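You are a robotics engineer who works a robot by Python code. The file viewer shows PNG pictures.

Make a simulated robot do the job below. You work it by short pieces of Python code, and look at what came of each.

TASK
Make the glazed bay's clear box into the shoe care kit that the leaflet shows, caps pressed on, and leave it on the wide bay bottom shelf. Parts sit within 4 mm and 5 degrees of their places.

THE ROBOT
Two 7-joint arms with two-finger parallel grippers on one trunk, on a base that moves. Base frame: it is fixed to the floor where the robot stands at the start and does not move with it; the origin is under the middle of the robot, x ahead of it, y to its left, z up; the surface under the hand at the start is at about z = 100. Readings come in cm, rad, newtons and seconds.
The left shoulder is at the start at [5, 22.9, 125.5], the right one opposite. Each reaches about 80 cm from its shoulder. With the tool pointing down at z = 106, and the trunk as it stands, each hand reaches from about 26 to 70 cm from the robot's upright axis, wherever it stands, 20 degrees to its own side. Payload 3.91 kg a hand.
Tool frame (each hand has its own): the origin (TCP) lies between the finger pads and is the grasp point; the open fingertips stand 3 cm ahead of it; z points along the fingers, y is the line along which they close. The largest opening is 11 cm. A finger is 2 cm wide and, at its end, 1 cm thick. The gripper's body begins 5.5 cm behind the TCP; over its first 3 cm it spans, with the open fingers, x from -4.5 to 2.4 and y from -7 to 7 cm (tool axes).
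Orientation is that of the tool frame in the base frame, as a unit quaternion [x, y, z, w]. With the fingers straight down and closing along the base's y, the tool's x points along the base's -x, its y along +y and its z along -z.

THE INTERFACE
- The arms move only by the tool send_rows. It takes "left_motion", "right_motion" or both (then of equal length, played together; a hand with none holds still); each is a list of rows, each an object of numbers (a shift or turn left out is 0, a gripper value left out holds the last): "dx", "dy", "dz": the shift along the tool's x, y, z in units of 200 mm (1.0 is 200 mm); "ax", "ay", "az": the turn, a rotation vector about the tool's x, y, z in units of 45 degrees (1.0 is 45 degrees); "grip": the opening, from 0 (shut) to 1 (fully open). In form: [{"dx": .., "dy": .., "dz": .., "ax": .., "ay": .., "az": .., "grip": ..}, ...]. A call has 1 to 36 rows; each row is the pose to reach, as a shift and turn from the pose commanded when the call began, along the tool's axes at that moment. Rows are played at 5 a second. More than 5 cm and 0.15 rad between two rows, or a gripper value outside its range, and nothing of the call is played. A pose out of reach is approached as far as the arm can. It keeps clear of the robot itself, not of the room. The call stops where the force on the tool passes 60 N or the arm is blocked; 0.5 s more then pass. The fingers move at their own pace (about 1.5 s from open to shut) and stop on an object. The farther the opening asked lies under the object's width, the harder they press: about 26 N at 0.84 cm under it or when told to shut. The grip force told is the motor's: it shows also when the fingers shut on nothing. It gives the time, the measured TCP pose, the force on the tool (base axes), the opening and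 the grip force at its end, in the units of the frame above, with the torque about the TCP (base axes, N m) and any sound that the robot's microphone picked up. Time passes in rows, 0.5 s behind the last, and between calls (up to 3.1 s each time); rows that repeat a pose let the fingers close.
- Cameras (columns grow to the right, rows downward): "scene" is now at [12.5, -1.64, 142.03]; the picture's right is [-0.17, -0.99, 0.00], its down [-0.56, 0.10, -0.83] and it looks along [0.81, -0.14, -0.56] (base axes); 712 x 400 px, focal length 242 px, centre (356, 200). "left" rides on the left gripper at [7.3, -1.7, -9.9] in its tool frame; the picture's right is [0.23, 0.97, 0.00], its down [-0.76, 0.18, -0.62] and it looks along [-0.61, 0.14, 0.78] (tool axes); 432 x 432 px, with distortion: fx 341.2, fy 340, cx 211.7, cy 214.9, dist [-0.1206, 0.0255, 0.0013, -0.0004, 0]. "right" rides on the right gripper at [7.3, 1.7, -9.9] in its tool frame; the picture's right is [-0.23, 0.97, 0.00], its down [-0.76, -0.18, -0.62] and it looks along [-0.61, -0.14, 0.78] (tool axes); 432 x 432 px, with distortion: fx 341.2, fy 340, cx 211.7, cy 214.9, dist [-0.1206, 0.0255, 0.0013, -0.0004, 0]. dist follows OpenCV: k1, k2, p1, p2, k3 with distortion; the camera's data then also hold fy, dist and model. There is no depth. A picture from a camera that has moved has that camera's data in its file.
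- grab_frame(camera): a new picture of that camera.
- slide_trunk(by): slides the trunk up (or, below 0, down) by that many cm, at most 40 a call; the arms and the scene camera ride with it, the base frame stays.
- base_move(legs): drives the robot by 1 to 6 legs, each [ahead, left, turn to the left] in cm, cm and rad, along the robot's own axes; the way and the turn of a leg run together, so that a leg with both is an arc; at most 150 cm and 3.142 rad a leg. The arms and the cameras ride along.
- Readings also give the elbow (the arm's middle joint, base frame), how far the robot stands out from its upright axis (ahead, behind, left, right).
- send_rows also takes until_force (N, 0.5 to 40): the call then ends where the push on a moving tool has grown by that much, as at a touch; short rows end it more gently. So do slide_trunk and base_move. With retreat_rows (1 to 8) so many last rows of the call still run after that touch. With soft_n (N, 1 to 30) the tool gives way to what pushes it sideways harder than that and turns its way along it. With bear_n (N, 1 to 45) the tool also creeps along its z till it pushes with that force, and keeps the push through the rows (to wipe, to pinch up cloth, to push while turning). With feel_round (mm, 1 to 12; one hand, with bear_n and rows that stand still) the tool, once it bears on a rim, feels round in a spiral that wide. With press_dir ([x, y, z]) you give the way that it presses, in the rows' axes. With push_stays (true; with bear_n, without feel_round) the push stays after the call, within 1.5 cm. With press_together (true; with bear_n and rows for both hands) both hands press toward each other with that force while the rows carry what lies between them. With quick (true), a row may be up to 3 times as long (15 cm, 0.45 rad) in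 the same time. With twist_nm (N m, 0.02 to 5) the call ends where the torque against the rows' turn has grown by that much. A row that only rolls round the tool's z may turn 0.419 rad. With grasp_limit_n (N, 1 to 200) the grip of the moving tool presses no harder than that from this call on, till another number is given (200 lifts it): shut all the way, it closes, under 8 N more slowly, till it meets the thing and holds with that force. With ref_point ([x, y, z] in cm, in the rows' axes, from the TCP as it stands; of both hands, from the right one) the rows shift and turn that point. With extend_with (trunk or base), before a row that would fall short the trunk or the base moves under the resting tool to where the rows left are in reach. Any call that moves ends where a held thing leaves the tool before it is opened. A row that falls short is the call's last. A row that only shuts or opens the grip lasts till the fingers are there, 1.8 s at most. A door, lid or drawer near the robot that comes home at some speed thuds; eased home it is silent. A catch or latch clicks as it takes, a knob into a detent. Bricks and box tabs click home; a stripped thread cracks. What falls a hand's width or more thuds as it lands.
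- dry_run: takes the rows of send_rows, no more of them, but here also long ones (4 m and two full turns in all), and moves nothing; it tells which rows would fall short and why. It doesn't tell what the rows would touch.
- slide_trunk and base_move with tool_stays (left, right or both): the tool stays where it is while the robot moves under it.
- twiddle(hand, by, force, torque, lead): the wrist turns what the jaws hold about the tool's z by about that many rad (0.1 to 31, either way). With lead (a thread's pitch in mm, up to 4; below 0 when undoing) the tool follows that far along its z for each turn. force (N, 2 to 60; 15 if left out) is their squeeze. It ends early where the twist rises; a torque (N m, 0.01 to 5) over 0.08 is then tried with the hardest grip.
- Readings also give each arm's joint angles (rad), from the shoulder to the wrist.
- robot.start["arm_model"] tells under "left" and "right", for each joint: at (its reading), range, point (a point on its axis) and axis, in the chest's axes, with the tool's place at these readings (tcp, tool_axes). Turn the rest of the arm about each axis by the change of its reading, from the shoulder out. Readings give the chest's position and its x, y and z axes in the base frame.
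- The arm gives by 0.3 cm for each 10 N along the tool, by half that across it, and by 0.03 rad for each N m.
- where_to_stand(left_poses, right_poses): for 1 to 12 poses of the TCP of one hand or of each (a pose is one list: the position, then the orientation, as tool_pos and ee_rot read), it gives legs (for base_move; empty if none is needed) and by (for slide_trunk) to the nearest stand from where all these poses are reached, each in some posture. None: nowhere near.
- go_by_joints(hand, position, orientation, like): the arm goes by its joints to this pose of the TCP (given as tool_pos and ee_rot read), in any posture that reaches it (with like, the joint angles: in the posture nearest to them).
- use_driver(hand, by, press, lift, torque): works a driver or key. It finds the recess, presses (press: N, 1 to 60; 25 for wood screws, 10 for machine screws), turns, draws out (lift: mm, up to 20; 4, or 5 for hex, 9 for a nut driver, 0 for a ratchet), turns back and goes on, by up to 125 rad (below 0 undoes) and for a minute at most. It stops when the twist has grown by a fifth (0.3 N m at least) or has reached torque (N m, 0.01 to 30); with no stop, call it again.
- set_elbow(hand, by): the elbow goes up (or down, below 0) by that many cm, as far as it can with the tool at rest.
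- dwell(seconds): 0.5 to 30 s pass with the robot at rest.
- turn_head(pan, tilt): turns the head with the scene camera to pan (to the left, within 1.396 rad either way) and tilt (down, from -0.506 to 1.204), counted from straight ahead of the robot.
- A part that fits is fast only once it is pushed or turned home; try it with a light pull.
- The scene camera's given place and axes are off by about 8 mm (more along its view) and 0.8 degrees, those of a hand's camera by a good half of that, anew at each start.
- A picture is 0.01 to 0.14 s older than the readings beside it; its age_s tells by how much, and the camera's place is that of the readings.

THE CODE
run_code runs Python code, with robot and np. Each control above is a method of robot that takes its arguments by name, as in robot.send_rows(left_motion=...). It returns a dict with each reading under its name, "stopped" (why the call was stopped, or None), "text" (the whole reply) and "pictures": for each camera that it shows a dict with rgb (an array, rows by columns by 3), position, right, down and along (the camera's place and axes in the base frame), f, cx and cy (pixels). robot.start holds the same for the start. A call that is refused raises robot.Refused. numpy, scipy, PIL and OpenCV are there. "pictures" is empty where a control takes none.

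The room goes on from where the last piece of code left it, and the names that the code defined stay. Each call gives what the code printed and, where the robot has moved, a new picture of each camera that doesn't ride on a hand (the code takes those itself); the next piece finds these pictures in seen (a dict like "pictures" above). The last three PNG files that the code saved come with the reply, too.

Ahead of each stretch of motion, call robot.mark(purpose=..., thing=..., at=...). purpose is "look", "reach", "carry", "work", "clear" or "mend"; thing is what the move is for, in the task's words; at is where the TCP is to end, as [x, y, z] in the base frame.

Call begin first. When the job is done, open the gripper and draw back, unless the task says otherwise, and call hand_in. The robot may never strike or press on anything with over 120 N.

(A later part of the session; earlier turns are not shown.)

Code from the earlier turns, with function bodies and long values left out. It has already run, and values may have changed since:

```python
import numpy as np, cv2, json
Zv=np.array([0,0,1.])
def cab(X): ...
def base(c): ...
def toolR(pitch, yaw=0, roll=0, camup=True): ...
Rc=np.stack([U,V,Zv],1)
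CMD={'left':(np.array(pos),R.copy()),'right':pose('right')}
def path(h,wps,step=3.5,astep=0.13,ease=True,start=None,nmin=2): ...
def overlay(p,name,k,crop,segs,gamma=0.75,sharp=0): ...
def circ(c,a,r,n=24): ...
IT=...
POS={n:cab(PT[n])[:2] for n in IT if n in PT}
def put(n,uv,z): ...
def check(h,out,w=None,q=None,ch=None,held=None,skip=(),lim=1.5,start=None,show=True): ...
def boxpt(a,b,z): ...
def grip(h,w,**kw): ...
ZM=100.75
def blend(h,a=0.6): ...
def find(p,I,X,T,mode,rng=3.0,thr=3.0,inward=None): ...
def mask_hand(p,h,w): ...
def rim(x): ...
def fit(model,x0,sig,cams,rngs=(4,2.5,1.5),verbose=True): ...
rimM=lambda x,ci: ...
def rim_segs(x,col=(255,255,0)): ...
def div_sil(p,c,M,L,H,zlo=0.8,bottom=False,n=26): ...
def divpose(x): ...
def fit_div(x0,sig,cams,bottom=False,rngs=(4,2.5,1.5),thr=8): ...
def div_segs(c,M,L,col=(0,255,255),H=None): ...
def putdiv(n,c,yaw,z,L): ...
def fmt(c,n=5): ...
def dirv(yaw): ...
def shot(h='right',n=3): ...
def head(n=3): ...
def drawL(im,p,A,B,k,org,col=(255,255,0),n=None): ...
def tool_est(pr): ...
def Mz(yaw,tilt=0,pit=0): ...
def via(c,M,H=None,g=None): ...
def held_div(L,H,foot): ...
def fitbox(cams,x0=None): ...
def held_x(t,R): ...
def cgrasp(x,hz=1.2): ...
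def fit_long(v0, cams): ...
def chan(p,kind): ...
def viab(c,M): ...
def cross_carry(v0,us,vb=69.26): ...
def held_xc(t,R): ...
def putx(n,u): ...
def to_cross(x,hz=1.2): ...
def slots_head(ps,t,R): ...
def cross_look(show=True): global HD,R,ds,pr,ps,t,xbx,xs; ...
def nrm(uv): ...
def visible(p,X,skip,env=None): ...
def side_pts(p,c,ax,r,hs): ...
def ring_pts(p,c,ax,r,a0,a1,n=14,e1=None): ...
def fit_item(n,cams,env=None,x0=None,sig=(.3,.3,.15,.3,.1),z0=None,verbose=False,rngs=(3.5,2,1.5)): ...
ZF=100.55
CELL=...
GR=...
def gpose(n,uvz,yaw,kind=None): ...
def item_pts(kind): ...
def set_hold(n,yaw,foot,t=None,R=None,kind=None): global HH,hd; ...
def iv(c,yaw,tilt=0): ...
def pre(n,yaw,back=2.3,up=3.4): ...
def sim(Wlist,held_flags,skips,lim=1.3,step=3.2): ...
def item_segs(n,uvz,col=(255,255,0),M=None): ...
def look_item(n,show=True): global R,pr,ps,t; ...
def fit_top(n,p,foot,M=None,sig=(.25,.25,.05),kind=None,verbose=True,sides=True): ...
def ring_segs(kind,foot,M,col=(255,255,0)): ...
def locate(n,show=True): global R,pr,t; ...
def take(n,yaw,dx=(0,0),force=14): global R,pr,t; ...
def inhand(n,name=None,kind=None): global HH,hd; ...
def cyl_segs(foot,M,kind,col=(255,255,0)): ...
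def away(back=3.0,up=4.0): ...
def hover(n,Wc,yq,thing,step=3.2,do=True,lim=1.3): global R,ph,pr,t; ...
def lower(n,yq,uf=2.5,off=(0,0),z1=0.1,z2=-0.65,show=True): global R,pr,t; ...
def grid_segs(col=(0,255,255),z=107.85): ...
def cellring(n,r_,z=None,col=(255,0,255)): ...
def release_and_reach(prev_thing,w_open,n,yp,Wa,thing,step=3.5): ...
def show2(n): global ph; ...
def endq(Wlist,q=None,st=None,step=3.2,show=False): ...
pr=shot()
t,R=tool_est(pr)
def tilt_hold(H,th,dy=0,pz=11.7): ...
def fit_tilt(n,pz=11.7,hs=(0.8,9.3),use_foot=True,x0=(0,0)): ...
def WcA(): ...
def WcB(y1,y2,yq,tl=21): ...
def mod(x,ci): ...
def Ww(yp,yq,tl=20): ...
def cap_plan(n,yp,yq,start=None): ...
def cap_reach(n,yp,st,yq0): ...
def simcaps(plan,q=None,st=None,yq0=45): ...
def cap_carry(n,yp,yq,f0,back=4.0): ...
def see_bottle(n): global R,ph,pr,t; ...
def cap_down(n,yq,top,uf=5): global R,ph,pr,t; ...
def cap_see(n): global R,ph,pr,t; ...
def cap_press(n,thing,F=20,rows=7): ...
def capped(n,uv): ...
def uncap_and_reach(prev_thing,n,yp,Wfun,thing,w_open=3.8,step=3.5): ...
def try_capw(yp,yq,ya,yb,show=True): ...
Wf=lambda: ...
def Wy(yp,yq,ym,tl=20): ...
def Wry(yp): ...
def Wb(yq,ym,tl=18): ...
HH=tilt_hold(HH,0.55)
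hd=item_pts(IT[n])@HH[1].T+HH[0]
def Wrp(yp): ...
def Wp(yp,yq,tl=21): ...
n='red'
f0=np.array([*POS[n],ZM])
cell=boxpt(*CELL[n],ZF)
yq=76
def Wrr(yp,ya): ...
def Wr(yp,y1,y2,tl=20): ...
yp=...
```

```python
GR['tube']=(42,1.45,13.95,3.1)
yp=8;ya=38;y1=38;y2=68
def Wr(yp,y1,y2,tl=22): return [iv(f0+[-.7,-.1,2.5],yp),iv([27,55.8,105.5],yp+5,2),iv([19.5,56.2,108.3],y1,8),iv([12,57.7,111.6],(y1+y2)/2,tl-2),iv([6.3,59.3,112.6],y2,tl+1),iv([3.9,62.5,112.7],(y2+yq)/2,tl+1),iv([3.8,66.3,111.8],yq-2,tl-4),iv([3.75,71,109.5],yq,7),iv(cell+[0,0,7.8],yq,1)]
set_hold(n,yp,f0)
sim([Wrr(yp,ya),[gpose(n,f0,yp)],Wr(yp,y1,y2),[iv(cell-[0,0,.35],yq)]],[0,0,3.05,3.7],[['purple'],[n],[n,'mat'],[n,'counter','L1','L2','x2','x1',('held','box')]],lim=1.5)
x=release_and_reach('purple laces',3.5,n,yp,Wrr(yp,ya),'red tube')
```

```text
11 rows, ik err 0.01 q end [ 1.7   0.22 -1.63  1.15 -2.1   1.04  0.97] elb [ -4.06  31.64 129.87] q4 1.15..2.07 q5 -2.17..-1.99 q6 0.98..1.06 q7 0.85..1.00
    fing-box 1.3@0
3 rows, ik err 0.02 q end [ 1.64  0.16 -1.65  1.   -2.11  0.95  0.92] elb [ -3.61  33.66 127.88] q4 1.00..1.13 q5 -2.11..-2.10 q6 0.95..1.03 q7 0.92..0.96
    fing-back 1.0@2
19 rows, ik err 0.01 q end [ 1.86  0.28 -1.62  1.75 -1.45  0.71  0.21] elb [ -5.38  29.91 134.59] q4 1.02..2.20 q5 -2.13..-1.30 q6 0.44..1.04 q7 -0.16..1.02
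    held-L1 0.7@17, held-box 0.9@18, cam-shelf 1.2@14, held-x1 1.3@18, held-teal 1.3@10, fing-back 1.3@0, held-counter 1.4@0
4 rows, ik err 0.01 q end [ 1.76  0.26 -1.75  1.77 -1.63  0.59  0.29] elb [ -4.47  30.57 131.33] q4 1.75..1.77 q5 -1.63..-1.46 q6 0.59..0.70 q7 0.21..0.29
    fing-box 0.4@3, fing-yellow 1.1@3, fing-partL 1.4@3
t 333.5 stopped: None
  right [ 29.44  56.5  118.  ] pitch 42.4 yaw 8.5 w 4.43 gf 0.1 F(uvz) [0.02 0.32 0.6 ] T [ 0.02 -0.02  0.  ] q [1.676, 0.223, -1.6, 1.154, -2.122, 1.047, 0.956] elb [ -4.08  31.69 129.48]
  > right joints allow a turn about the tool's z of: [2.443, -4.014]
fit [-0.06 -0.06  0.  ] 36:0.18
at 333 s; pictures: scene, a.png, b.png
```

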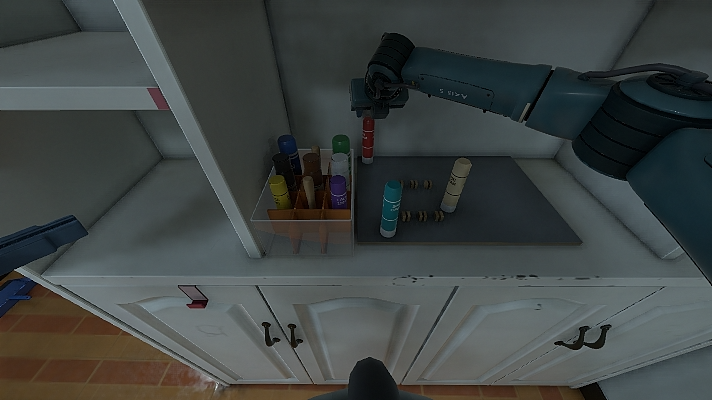

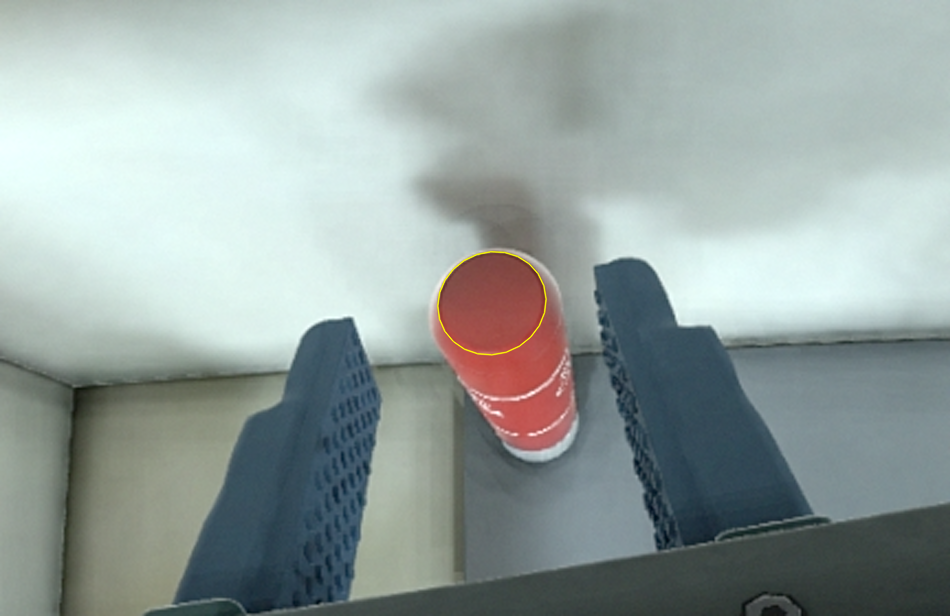

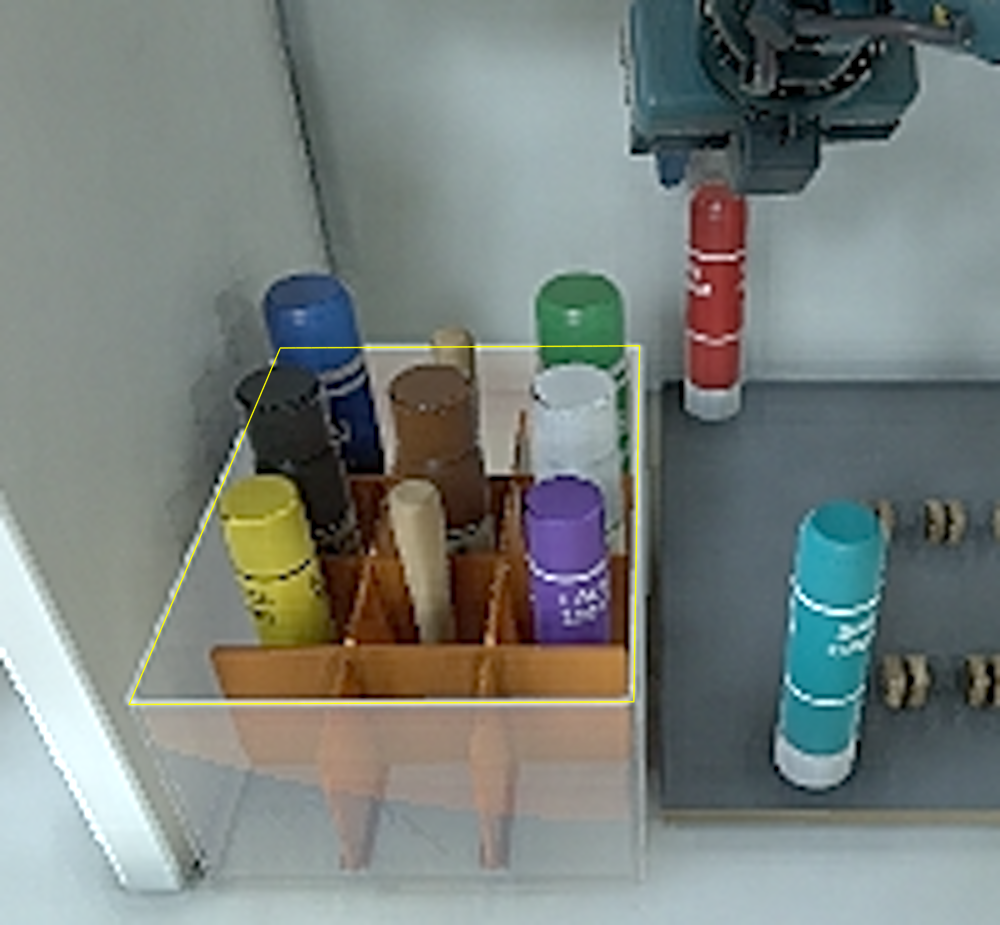

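```python
fb=base([*(POS[n]+x[:2]),ZM]);cols=[(255,255,0),(0,255,255),(255,0,255),(0,255,0)]
overlay(pr,'a.png',9,(185,100,275,190),[(a,b_,c_) for z_,c_ in zip((12.4,12.0,11.6),cols) for a,b_ in circ(fb+z_*Zv,Zv,1.57)])
ph=head(8);fb=base([*POS['teal'],ZM])
overlay(ph,'b.png',14,(370,168,415,243),[(a,b_,c_) for z_,c_ in zip((12.4,12.0,11.6),cols) for a,b_ in circ(fb+z_*Zv,Zv,1.57)]+ring_segs('tube',fb,Rc,(255,255,255)))
```

```text
at 333 s; pictures: a.png, b.png
```

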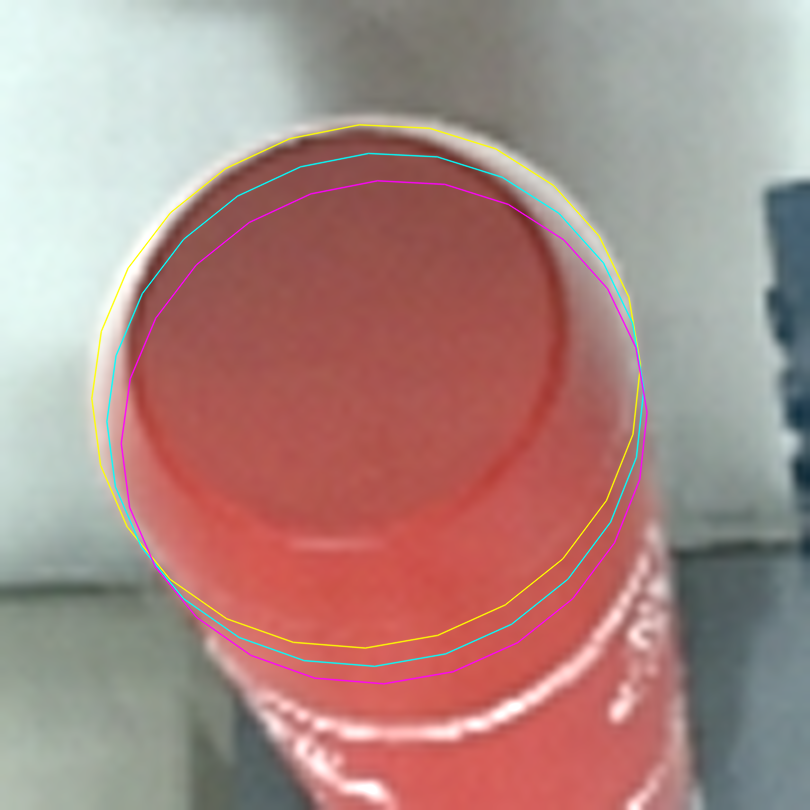

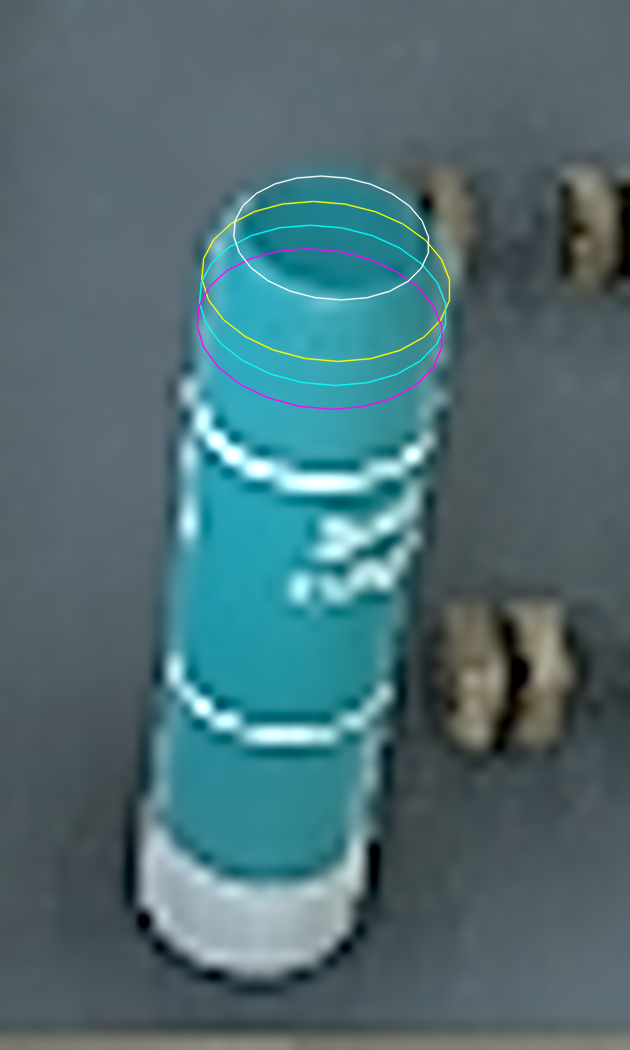

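```python
take(n,yp,x[:2]*.8,force=26)
print(cab(t))
overlay(pr,'a.png',4,(120,100,340,290),cyl_segs(t+R@HH[0],R@HH[1],IT[n])[:24]+ring_segs(IT[n],t+R@HH[0],R@HH[1]))
o=path('right',Wr(yp,y1,y2),step=3.1);q=check('right',o,held=hd,lim=1.6)
```

```text
t 335.2 stopped: None
  right [ 31.72  56.59 114.77] pitch 41.7 yaw 7.9 w 2.96 gf 25.5 F(uvz) [0.61 0.79 0.5 ] T [-0.01 -0.    0.  ] q [1.614, 0.166, -1.618, 1.021, -2.152, 0.963, 0.929] elb [ -3.45  33.31 127.64]
  > right joints allow a turn about the tool's z of: [2.443, -4.014]
fit [ 0.14 -0.1  -0.04] 25:0.19
in hand: ahead 1.56 left 0.01
[ 31.77  56.6  114.75]
20 rows, ik err 0.02 q end [ 1.84  0.29 -1.6   1.76 -1.48  0.72  0.22] elb [ -5.25  29.74 134.21] q4 1.03..2.20 q5 -2.16..-1.33 q6 0.44..1.06 q7 -0.13..1.01
    held-L1 0.8@18, held-mat 0.8@0, held-box 0.9@19, cam-shelf 1.2@14, held-x1 1.3@19, held-counter 1.3@0, held-teal 1.4@11, fing-back 1.4@0, held-back 1.5@0
at 335 s; pictures: scene, b.png, a.png
```

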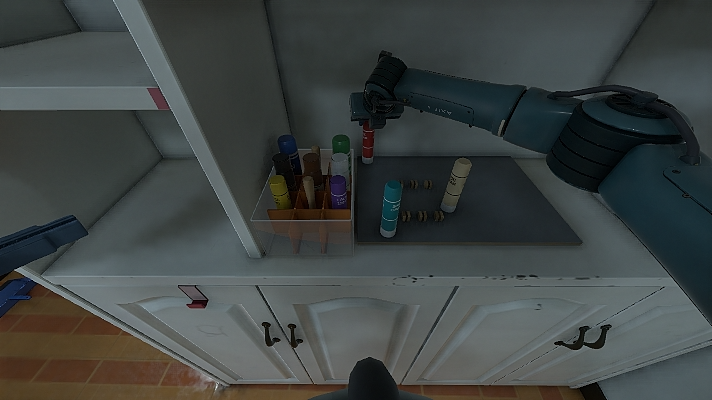

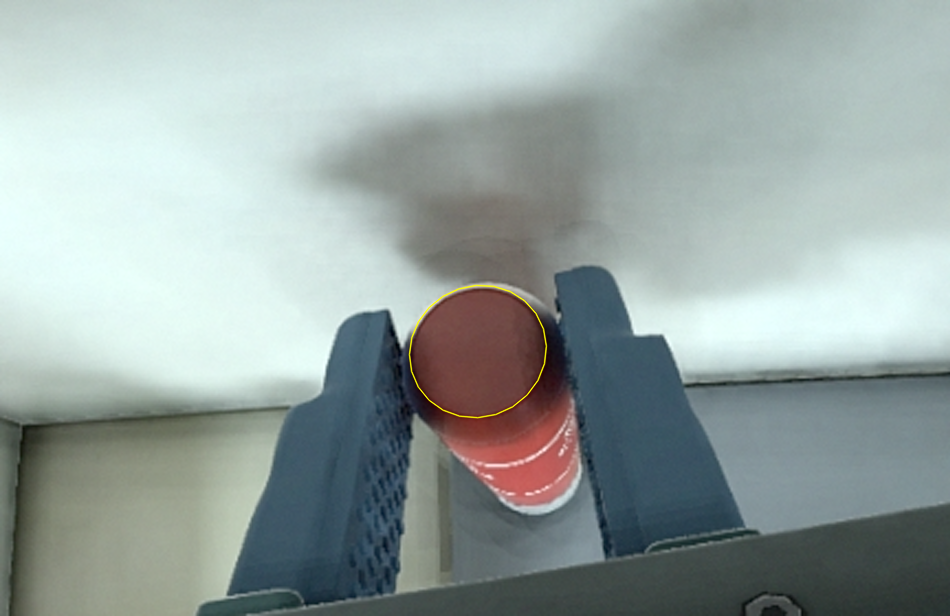

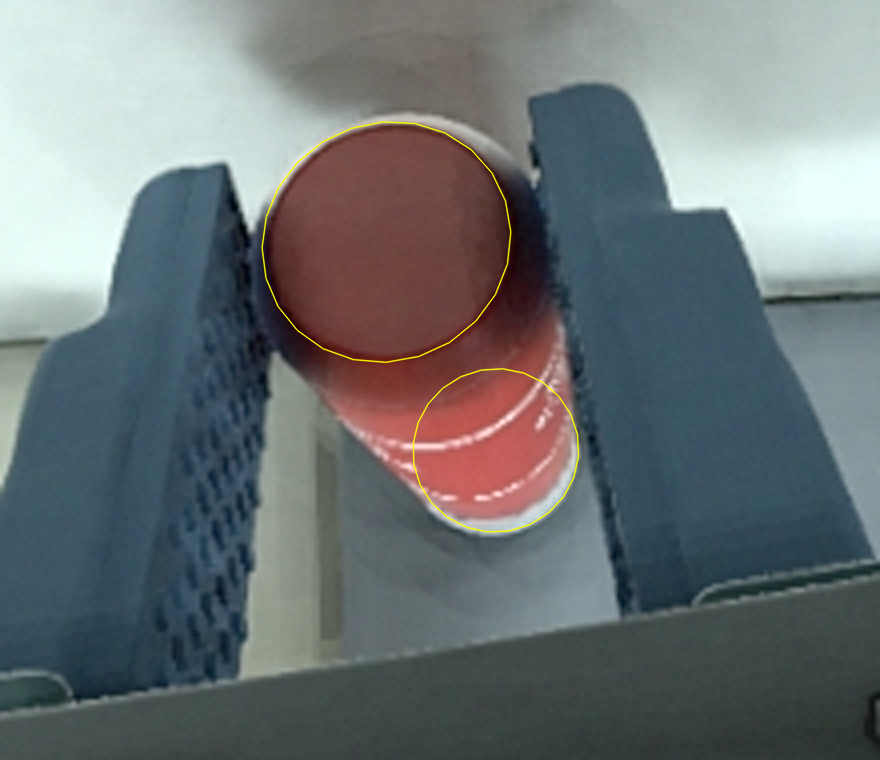

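```python
hover(n,Wr(yp,y1,y2),yq,'red tube',step=3.0)
xs=fit_tilt(n,use_foot=False,x0=(.5,0),hs=(.8,8))
```

```text
20 rows, ik err 0.01 q end [ 1.84  0.29 -1.6   1.76 -1.48  0.72  0.22] elb [ -5.26  29.74 134.24] q4 1.03..2.20 q5 -2.16..-1.34 q6 0.44..1.06 q7 -0.12..1.01
    held-L1 0.8@18, held-mat 0.8@0, held-box 0.9@19, cam-shelf 1.2@14, held-x1 1.3@19
t 339.7 stopped: None
  right [  3.22  73.3  122.22] pitch 40.9 yaw 75.7 w 2.96 gf 25.5 F(uvz) [0.21 0.37 0.2 ] T [-0.01  0.02 -0.02] q [1.871, 0.286, -1.623, 1.761, -1.449, 0.702, 0.218] elb [ -5.24  29.71 134.26]
  > right joints allow a turn about the tool's z of: [4.712, -3.142]
fit [-0.01 -0.01 -0.04] 23:0.24
in hand: ahead 1.55 left 0.00
foot [  3.7   75.05 108.23] axis [-0.01 -0.02  1.  ] cell [  3.68  75.09 100.55]
fit [ 11.93  69.32   0.01  22.42  16.85 110.97] 18:0.05
box seen by hand [-0.09  0.01 -0.32]
fit [ 0.95 -0.02] 30:0.26
at 340 s; pictures: scene, a.png, b.png
```

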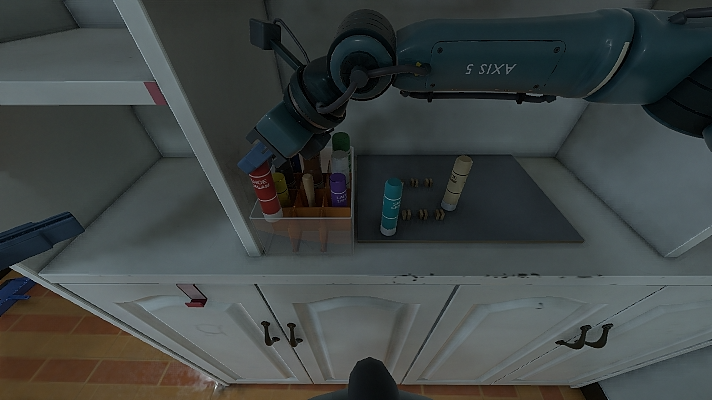

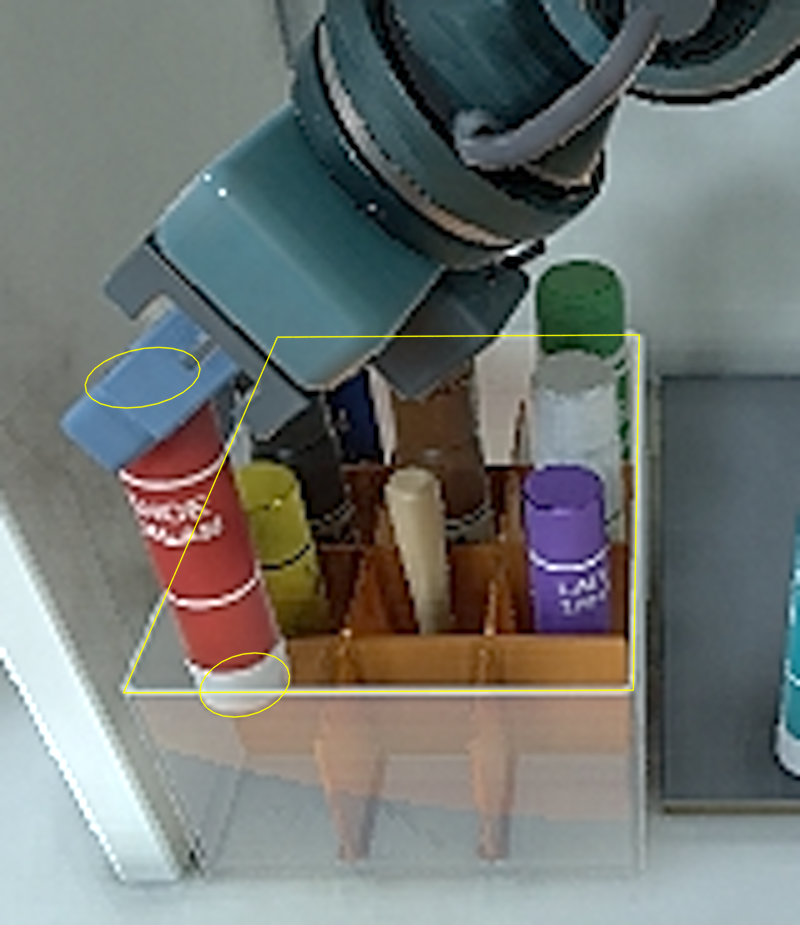

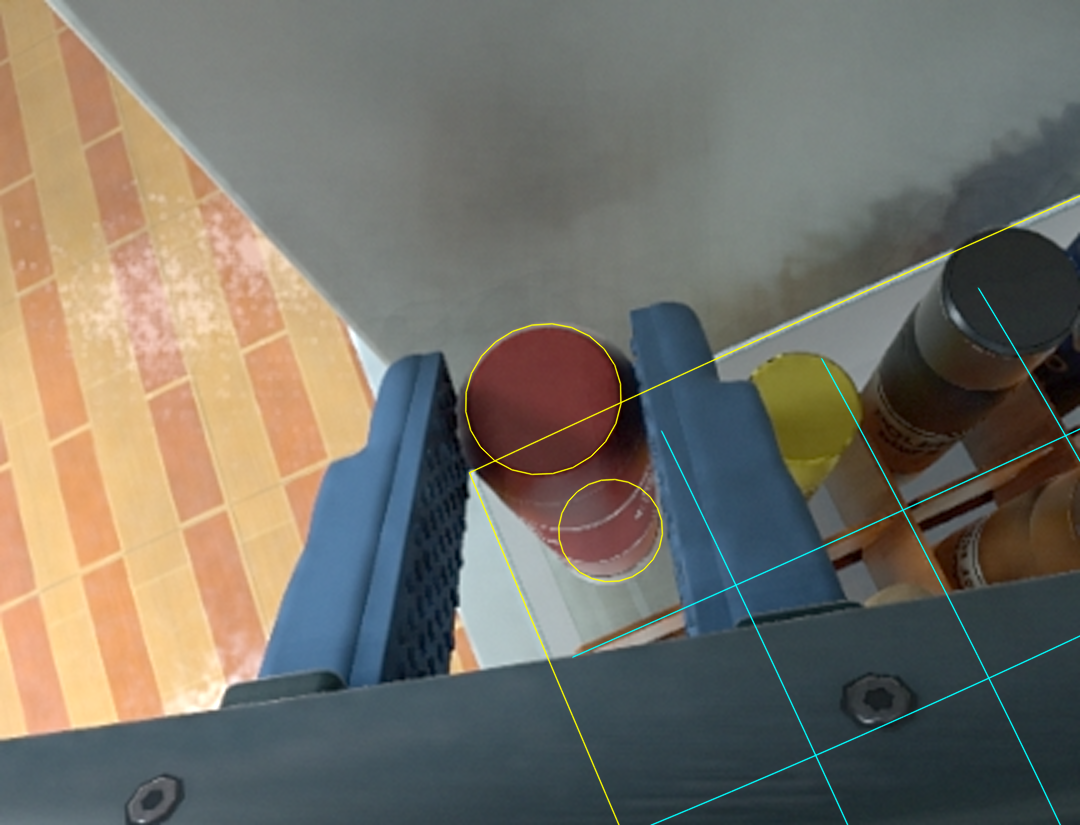

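```python
HH=tilt_hold(HH,0.35);hd=item_pts(IT[n])@HH[1].T+HH[0]
r=lower(n,yq,off=(0.0,.04))
```

```text
t 344.1 stopped: stopped in row 10 (right hand): the force on the tool changed by as much as was asked; the commanded pose now lies on the row's line, as far along as the tool got
  right [  3.31  73.59 114.28] pitch 41.5 yaw 75.9 w 2.96 gf 25.6 F(uvz) [ 0.39  0.11 -0.2 ] T [-0.02 -0.03  0.01] q [1.765, 0.262, -1.752, 1.778, -1.634, 0.578, 0.298] elb [ -4.08  30.48 131.29]
  > right joints allow a turn about the tool's z of: [2.793, -3.316]
  > stopped in row 10 (right hand): the force on the tool changed by as much as was asked; the commanded pose now lies on the row's line, as far along as the tool got
fit [-0.04  0.03 -0.01] 25:0.49
in hand: ahead 1.52 left 0.03
foot [  3.68  75.1  100.26] axis [0. 0. 1.] cell [  3.68  75.13 100.55]
fit [ 12.02  69.36   0.05  22.42  16.85 110.97] 18:0.04
box seen by hand [-0.    0.05 -0.28]
at 344 s; pictures: scene, a.png, b.png
```

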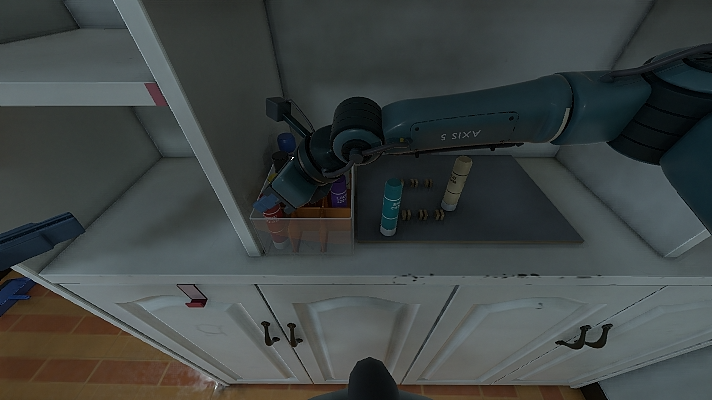

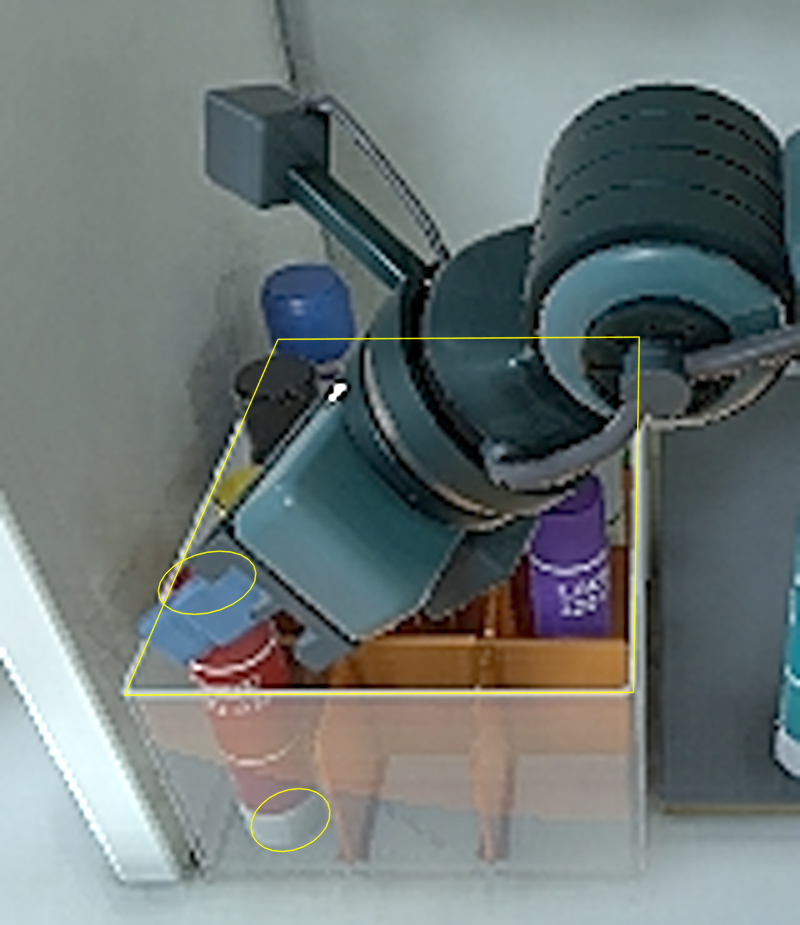

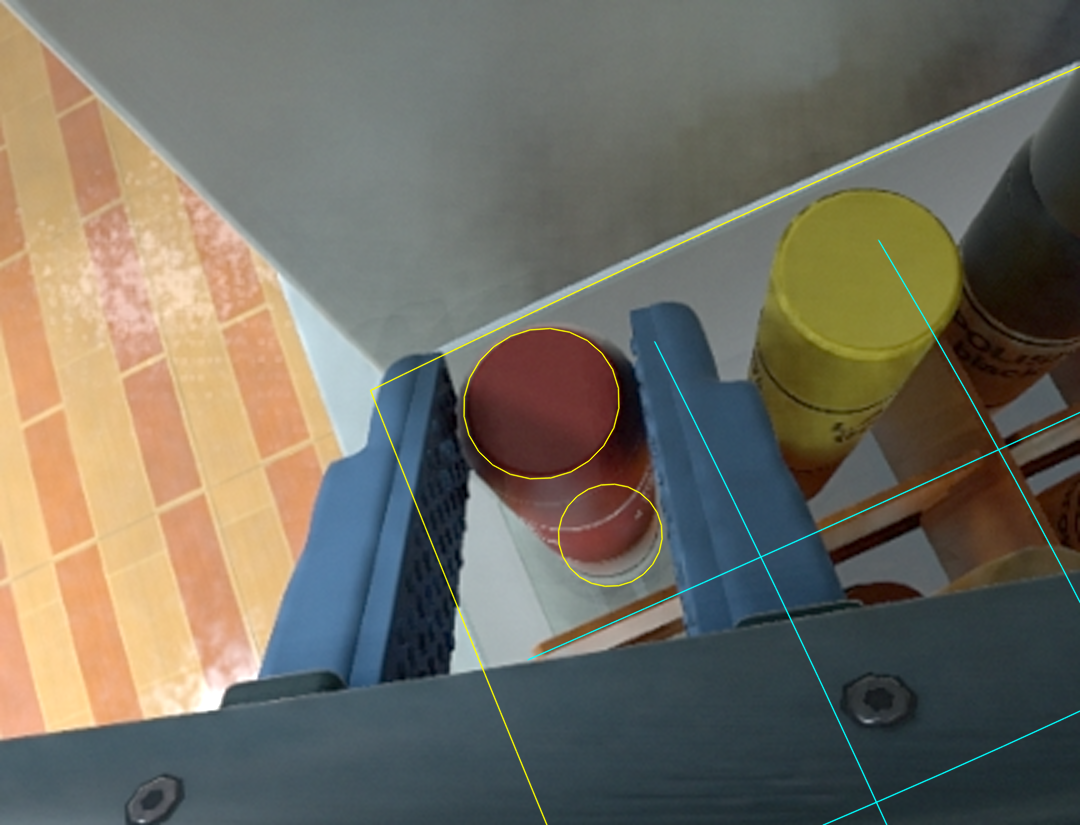

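```python
put('red',[3.68,75.12],100.3);CMD['right']=(t,R)
n='beige';f0=np.array([*POS[n],ZM]);cell=boxpt(*CELL[n],ZF)
def Wrb(yp): return [away(2.3,3.9),([4.5,60,119.8],toolR(42,73),3.7),([8.5,47,120],toolR(42,(73+yp)/2),4.4),(pre(n,yp)[0]+[-.3,1.5,1.5],toolR(42,yp)),pre(n,yp)[:2]]
def Wbe(yp,y1,yq,tl=22): return [iv(f0+[0,.1,2.5],yp),iv([13.8,44,106],yp,3),iv([13.3,51.5,109.3],(yp+y1)/2,11),iv([11.3,57,111.9],y1,tl-2),iv([6.3,59.3,112.6],y1,tl+1),iv([3.9,62.5,112.7],(y1+yq)/2,tl+1),iv([3.75,66,111.8],yq,tl-4),iv([3.7,68.5,109.7],yq,7),iv(cell+[0,0,7.8],yq,1)]
for yp,y1,yq in ((55,62,68),(60,68,72),(45,55,60)):
    set_hold(n,yp,f0);print('---',yp,y1,yq)
    sim([Wrb(yp),[gpose(n,f0,yp)],Wbe(yp,y1,yq),[iv(cell-[0,0,.35],yq)]],[0,0,3.0,3.7],[['red'],[n],[n,'mat'],[n,'counter','L1','L2','x2','x1',('held','box')]],lim=1.5)
```

```text
--- 55 62 68
15 rows, ik err 0.02 q end [ 1.75  1.21 -1.63  1.84 -1.16  0.87 -0.43] elb [-21.8   8.2 128.1] q4 1.80..1.99 q5 -1.62..-1.16 q6 0.59..0.88 q7 -0.43..0.30
    
3 rows, ik err 0.01 q end [ 1.69  1.15 -1.67  1.82 -1.21  0.77 -0.42] elb [-19.94   9.06 127.46] q4 1.82..1.84 q5 -1.21..-1.17 q6 0.77..0.86 q7 -0.43..-0.42
    
14 rows, ik err 0.02 q end [ 1.93  0.45 -1.67  1.94 -1.57  0.7   0.44] elb [ -7.4   24.79 135.88] q4 1.82..2.29 q5 -1.81..-1.20 q6 0.38..0.82 q7 -0.41..0.48
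    held-box 1.0@9, held-L1 1.1@13, held-L2 1.1@13, held-teal 1.2@7, cam-shelf 1.2@11, held-x1 1.2@13, held-counter 1.4@0, wrist-shelf 1.4@13
4 rows, ik err 0.01 q end [ 1.81  0.43 -1.79  1.97 -1.84  0.61  0.57] elb [ -6.04  25.52 132.3 ] q4 1.95..1.97 q5 -1.84..-1.60 q6 0.61..0.69 q7 0.45..0.57
    fing-box 0.5@3
--- 60 68 72
15 rows, ik err 0.02 q end [ 1.71  1.19 -1.59  1.77 -1.07  0.93 -0.58] elb [-21.13   8.49 127.8 ] q4 1.77..1.99 q5 -1.62..-1.07 q6 0.59..0.94 q7 -0.58..0.30
    
3 rows, ik err 0.01 q end [ 1.65  1.13 -1.63  1.76 -1.11  0.83 -0.58] elb [-19.44   9.31 127.07] q4 1.76..1.77 q5 -1.11..-1.08 q6 0.83..0.91 q7 -0.58..-0.58
    
14 rows, ik err 0.02 q end [ 1.96  0.45 -1.72  1.91 -1.43  0.65  0.27] elb [ -7.72  24.71 136.63] q4 1.76..2.22 q5 -1.51..-1.09 q6 0.36..0.87 q7 -0.57..0.27
    held-box 1.0@9, held-L1 1.1@13, held-L2 1.1@13, held-teal 1.2@7, cam-shelf 1.2@10, held-x1 1.3@13, held-counter 1.4@0
4 rows, ik err 0.01 q end [ 1.86  0.42 -1.85  1.94 -1.68  0.52  0.4 ] elb [ -6.34  25.64 133.68] q4 1.92..1.94 q5 -1.68..-1.45 q6 0.52..0.63 q7 0.28..0.40
    fing-box 0.5@3
--- 45 55 60
14 rows, ik err 0.02 q end [ 1.83  1.24 -1.71  1.96 -1.39  0.8  -0.09] elb [-22.63   7.9  128.74] q4 1.80..2.01 q5 -1.62..-1.34 q6 0.59..0.82 q7 -0.09..0.30
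    
3 rows, ik err 0.02 q end [ 1.76  1.17 -1.76  1.92 -1.46  0.7  -0.05] elb [-20.51   8.82 128.27] q4 1.92..1.96 q5 -1.46..-1.40 q6 0.70..0.78 q7 -0.08..-0.05
    
14 rows, ik err 0.02 q end [ 1.91  0.43 -1.63  1.99 -1.78  0.8   0.72] elb [ -6.99  25.44 135.53] q4 1.92..2.38 q5 -2.18..-1.43 q6 0.45..0.80 q7 -0.05..0.89
    held-box 1.0@9, held-L1 1.1@13, held-L2 1.2@13, held-teal 1.2@7, held-x1 1.3@13, cam-shelf 1.3@11, held-counter 1.4@0
4 rows, ik err 0.01 q end [ 1.77  0.41 -1.74  2.02 -2.04  0.75  0.84] elb [ -5.62  26.08 131.29] q4 2.00..2.02 q5 -2.04..-1.80 q6 0.75..0.80 q7 0.74..0.84
    fing-box 0.6@3
at 344 s; pictures: none, as the robot has not moved
```

```python
yp,y1,yq=53,60,66
x=release_and_reach('red tube',3.7,n,yp,Wrb(yp),'beige tube')
```

```text
t 348.2 stopped: None
  right [ 11.55  36.1  118.25] pitch 41.9 yaw 53.3 w 4.37 gf 0.0 F(uvz) [-0.19 -0.05 -0.4 ] T [-0.    0.01  0.01] q [1.782, 1.213, -1.658, 1.864, -1.196, 0.853, -0.367] elb [-21.77   8.47 128.18]
  > right joints allow a turn about the tool's z of: [3.665, -2.618]
fit [ 0.08 -0.01 -0.01] 39:0.53
at 348 s; pictures: scene, a.png, b.png
```

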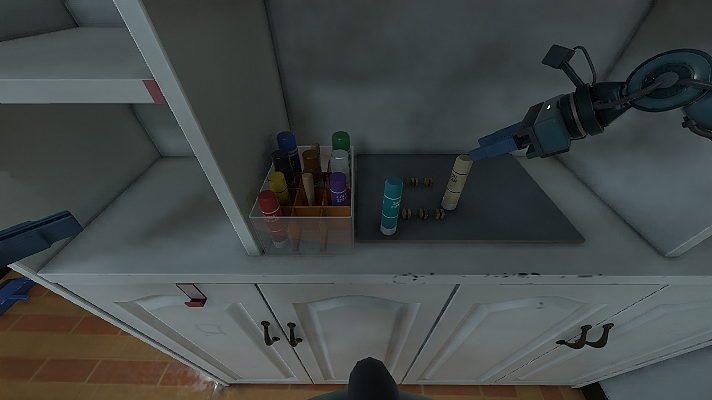

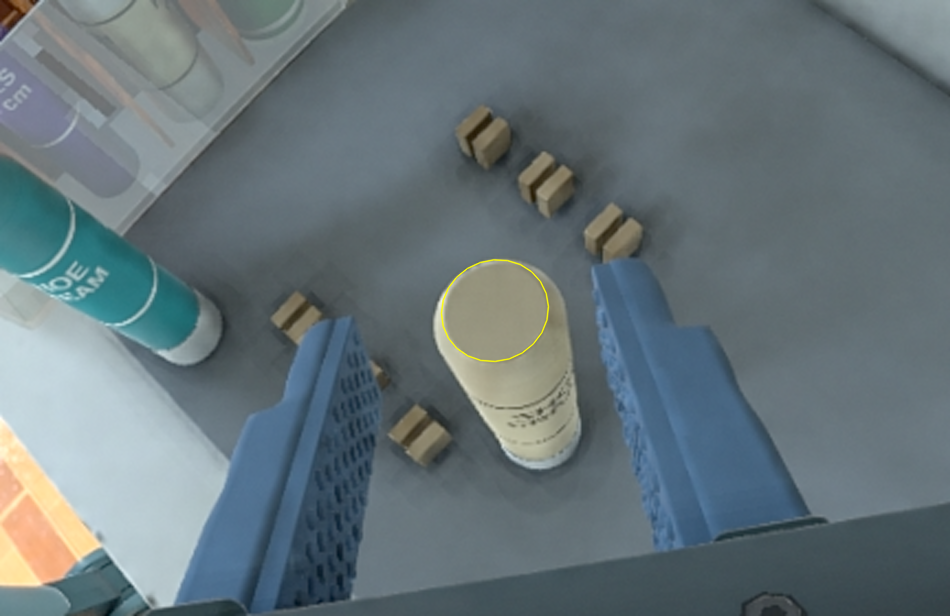

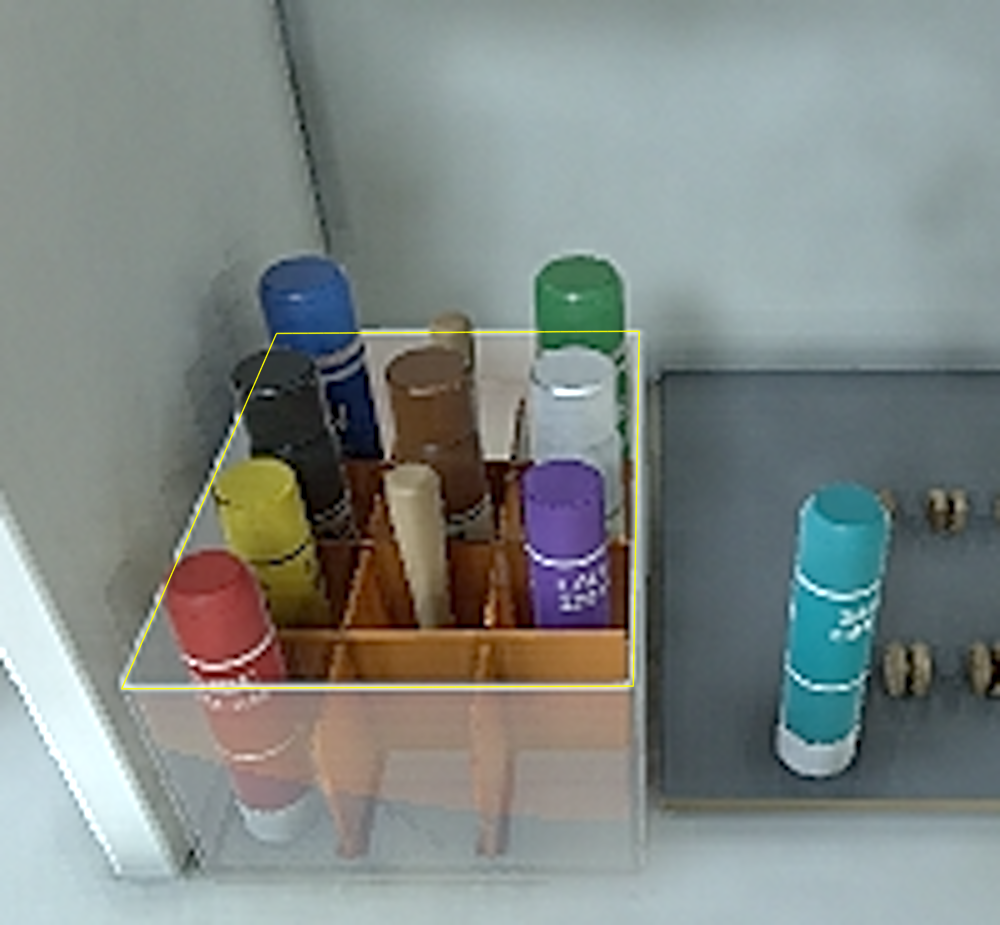

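```python
GR['tube']=(42,1.38,13.95,3.1)
take(n,yp,x[:2]*.8,force=26)
print(cab(t))
overlay(pr,'a.png',4,(120,100,340,290),cyl_segs(t+R@HH[0],R@HH[1],IT[n])[:24]+ring_segs(IT[n],t+R@HH[0],R@HH[1]))
o=path('right',Wbe(yp,y1,yq),step=2.9);q=check('right',o,held=hd,lim=1.6)
```

```text
t 350.3 stopped: None
  right [ 12.92  37.94 114.63] pitch 42.4 yaw 52.7 w 2.96 gf 26.0 F(uvz) [ 0.69 -0.22 -0.5 ] T [-0.05  0.01  0.02] q [1.716, 1.147, -1.691, 1.841, -1.267, 0.763, -0.335] elb [-19.78   9.22 127.64]
  > right joints allow a turn about the tool's z of: [3.665, -2.618]
fit [0.05 0.18 0.01] 22:0.37
in hand: ahead 1.32 left 0.07
[ 12.97  37.92 114.68]
15 rows, ik err 0.02 q end [ 1.94  0.45 -1.66  1.94 -1.61  0.73  0.5 ] elb [ -7.48  25.11 135.74] q4 1.83..2.32 q5 -1.90..-1.24 q6 0.41..0.81 q7 -0.34..0.60
    held-mat 0.8@0, held-box 1.1@10, held-L1 1.1@14, cam-shelf 1.1@12, held-L2 1.1@14, held-teal 1.2@7, held-x1 1.2@14, held-counter 1.3@0, wrist-shelf 1.5@14
at 350 s; pictures: scene, b.png, a.png
```

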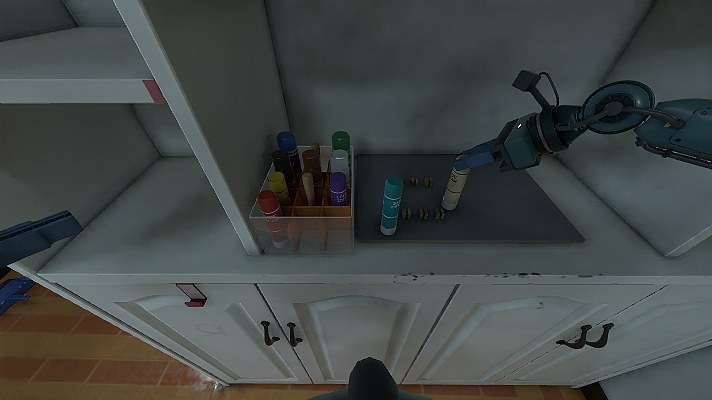

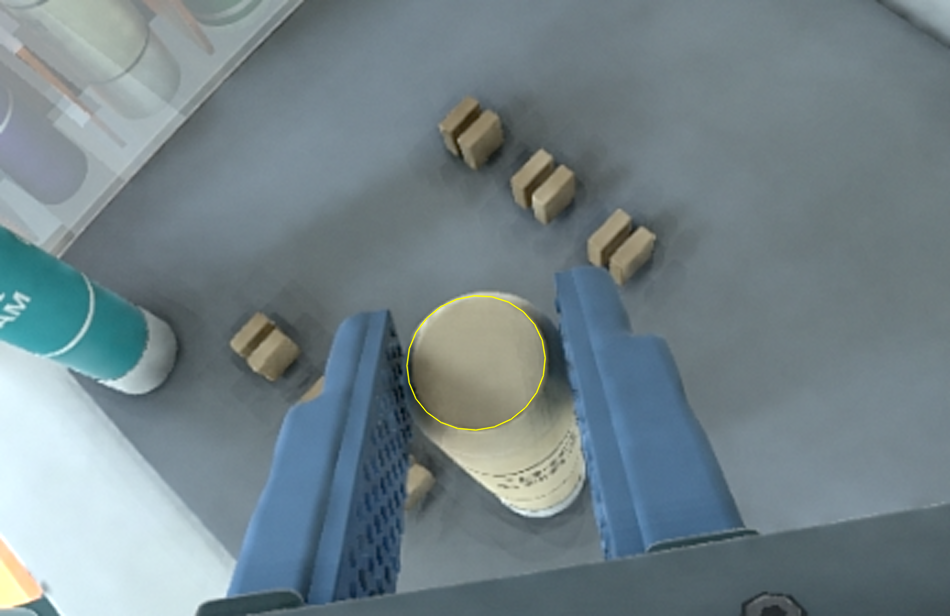

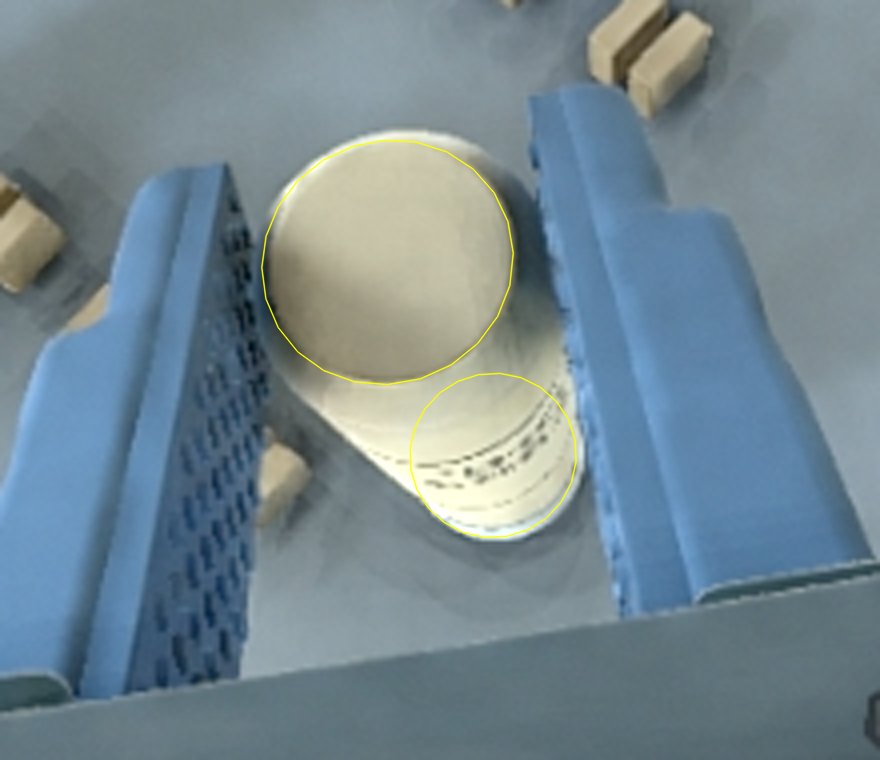

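```python
hover(n,Wbe(yp,y1,yq),yq,'beige tube',step=2.8)
xs=fit_tilt(n,use_foot=False,x0=(.3,0),hs=(.8,8))
```

```text
16 rows, ik err 0.02 q end [ 1.93  0.45 -1.66  1.94 -1.61  0.73  0.5 ] elb [ -7.47  25.11 135.7 ] q4 1.83..2.32 q5 -1.92..-1.24 q6 0.41..0.81 q7 -0.34..0.59
    held-mat 0.7@0, held-box 1.1@13, held-L1 1.1@15, cam-shelf 1.1@12, held-L2 1.1@15, held-teal 1.2@8, held-x1 1.2@15, held-counter 1.3@0
t 353.9 stopped: None
  right [  3.14  67.6  122.36] pitch 41.2 yaw 65.8 w 2.96 gf 25.8 F(uvz) [-0.39 -0.11 -0.8 ] T [-0.04  0.02  0.01] q [1.911, 0.445, -1.642, 1.948, -1.634, 0.745, 0.503] elb [ -7.02  24.94 135.93]
  > right joints allow a turn about the tool's z of: [2.443, -3.491]
fit [ 0.03 -0.01 -0.  ] 23:0.23
in hand: ahead 1.35 left 0.06
foot [  3.79  69.17 108.46] axis [-0.01 -0.02  1.  ] cell [  3.71  69.27 100.55]
fit [ 11.98  69.28   0.03  22.42  16.85 110.97] 29:0.04
box seen by hand [-0.04 -0.03 -0.3 ]
fit [ 1.08 -0.03] 32:0.17
at 354 s; pictures: scene, a.png, b.png
```

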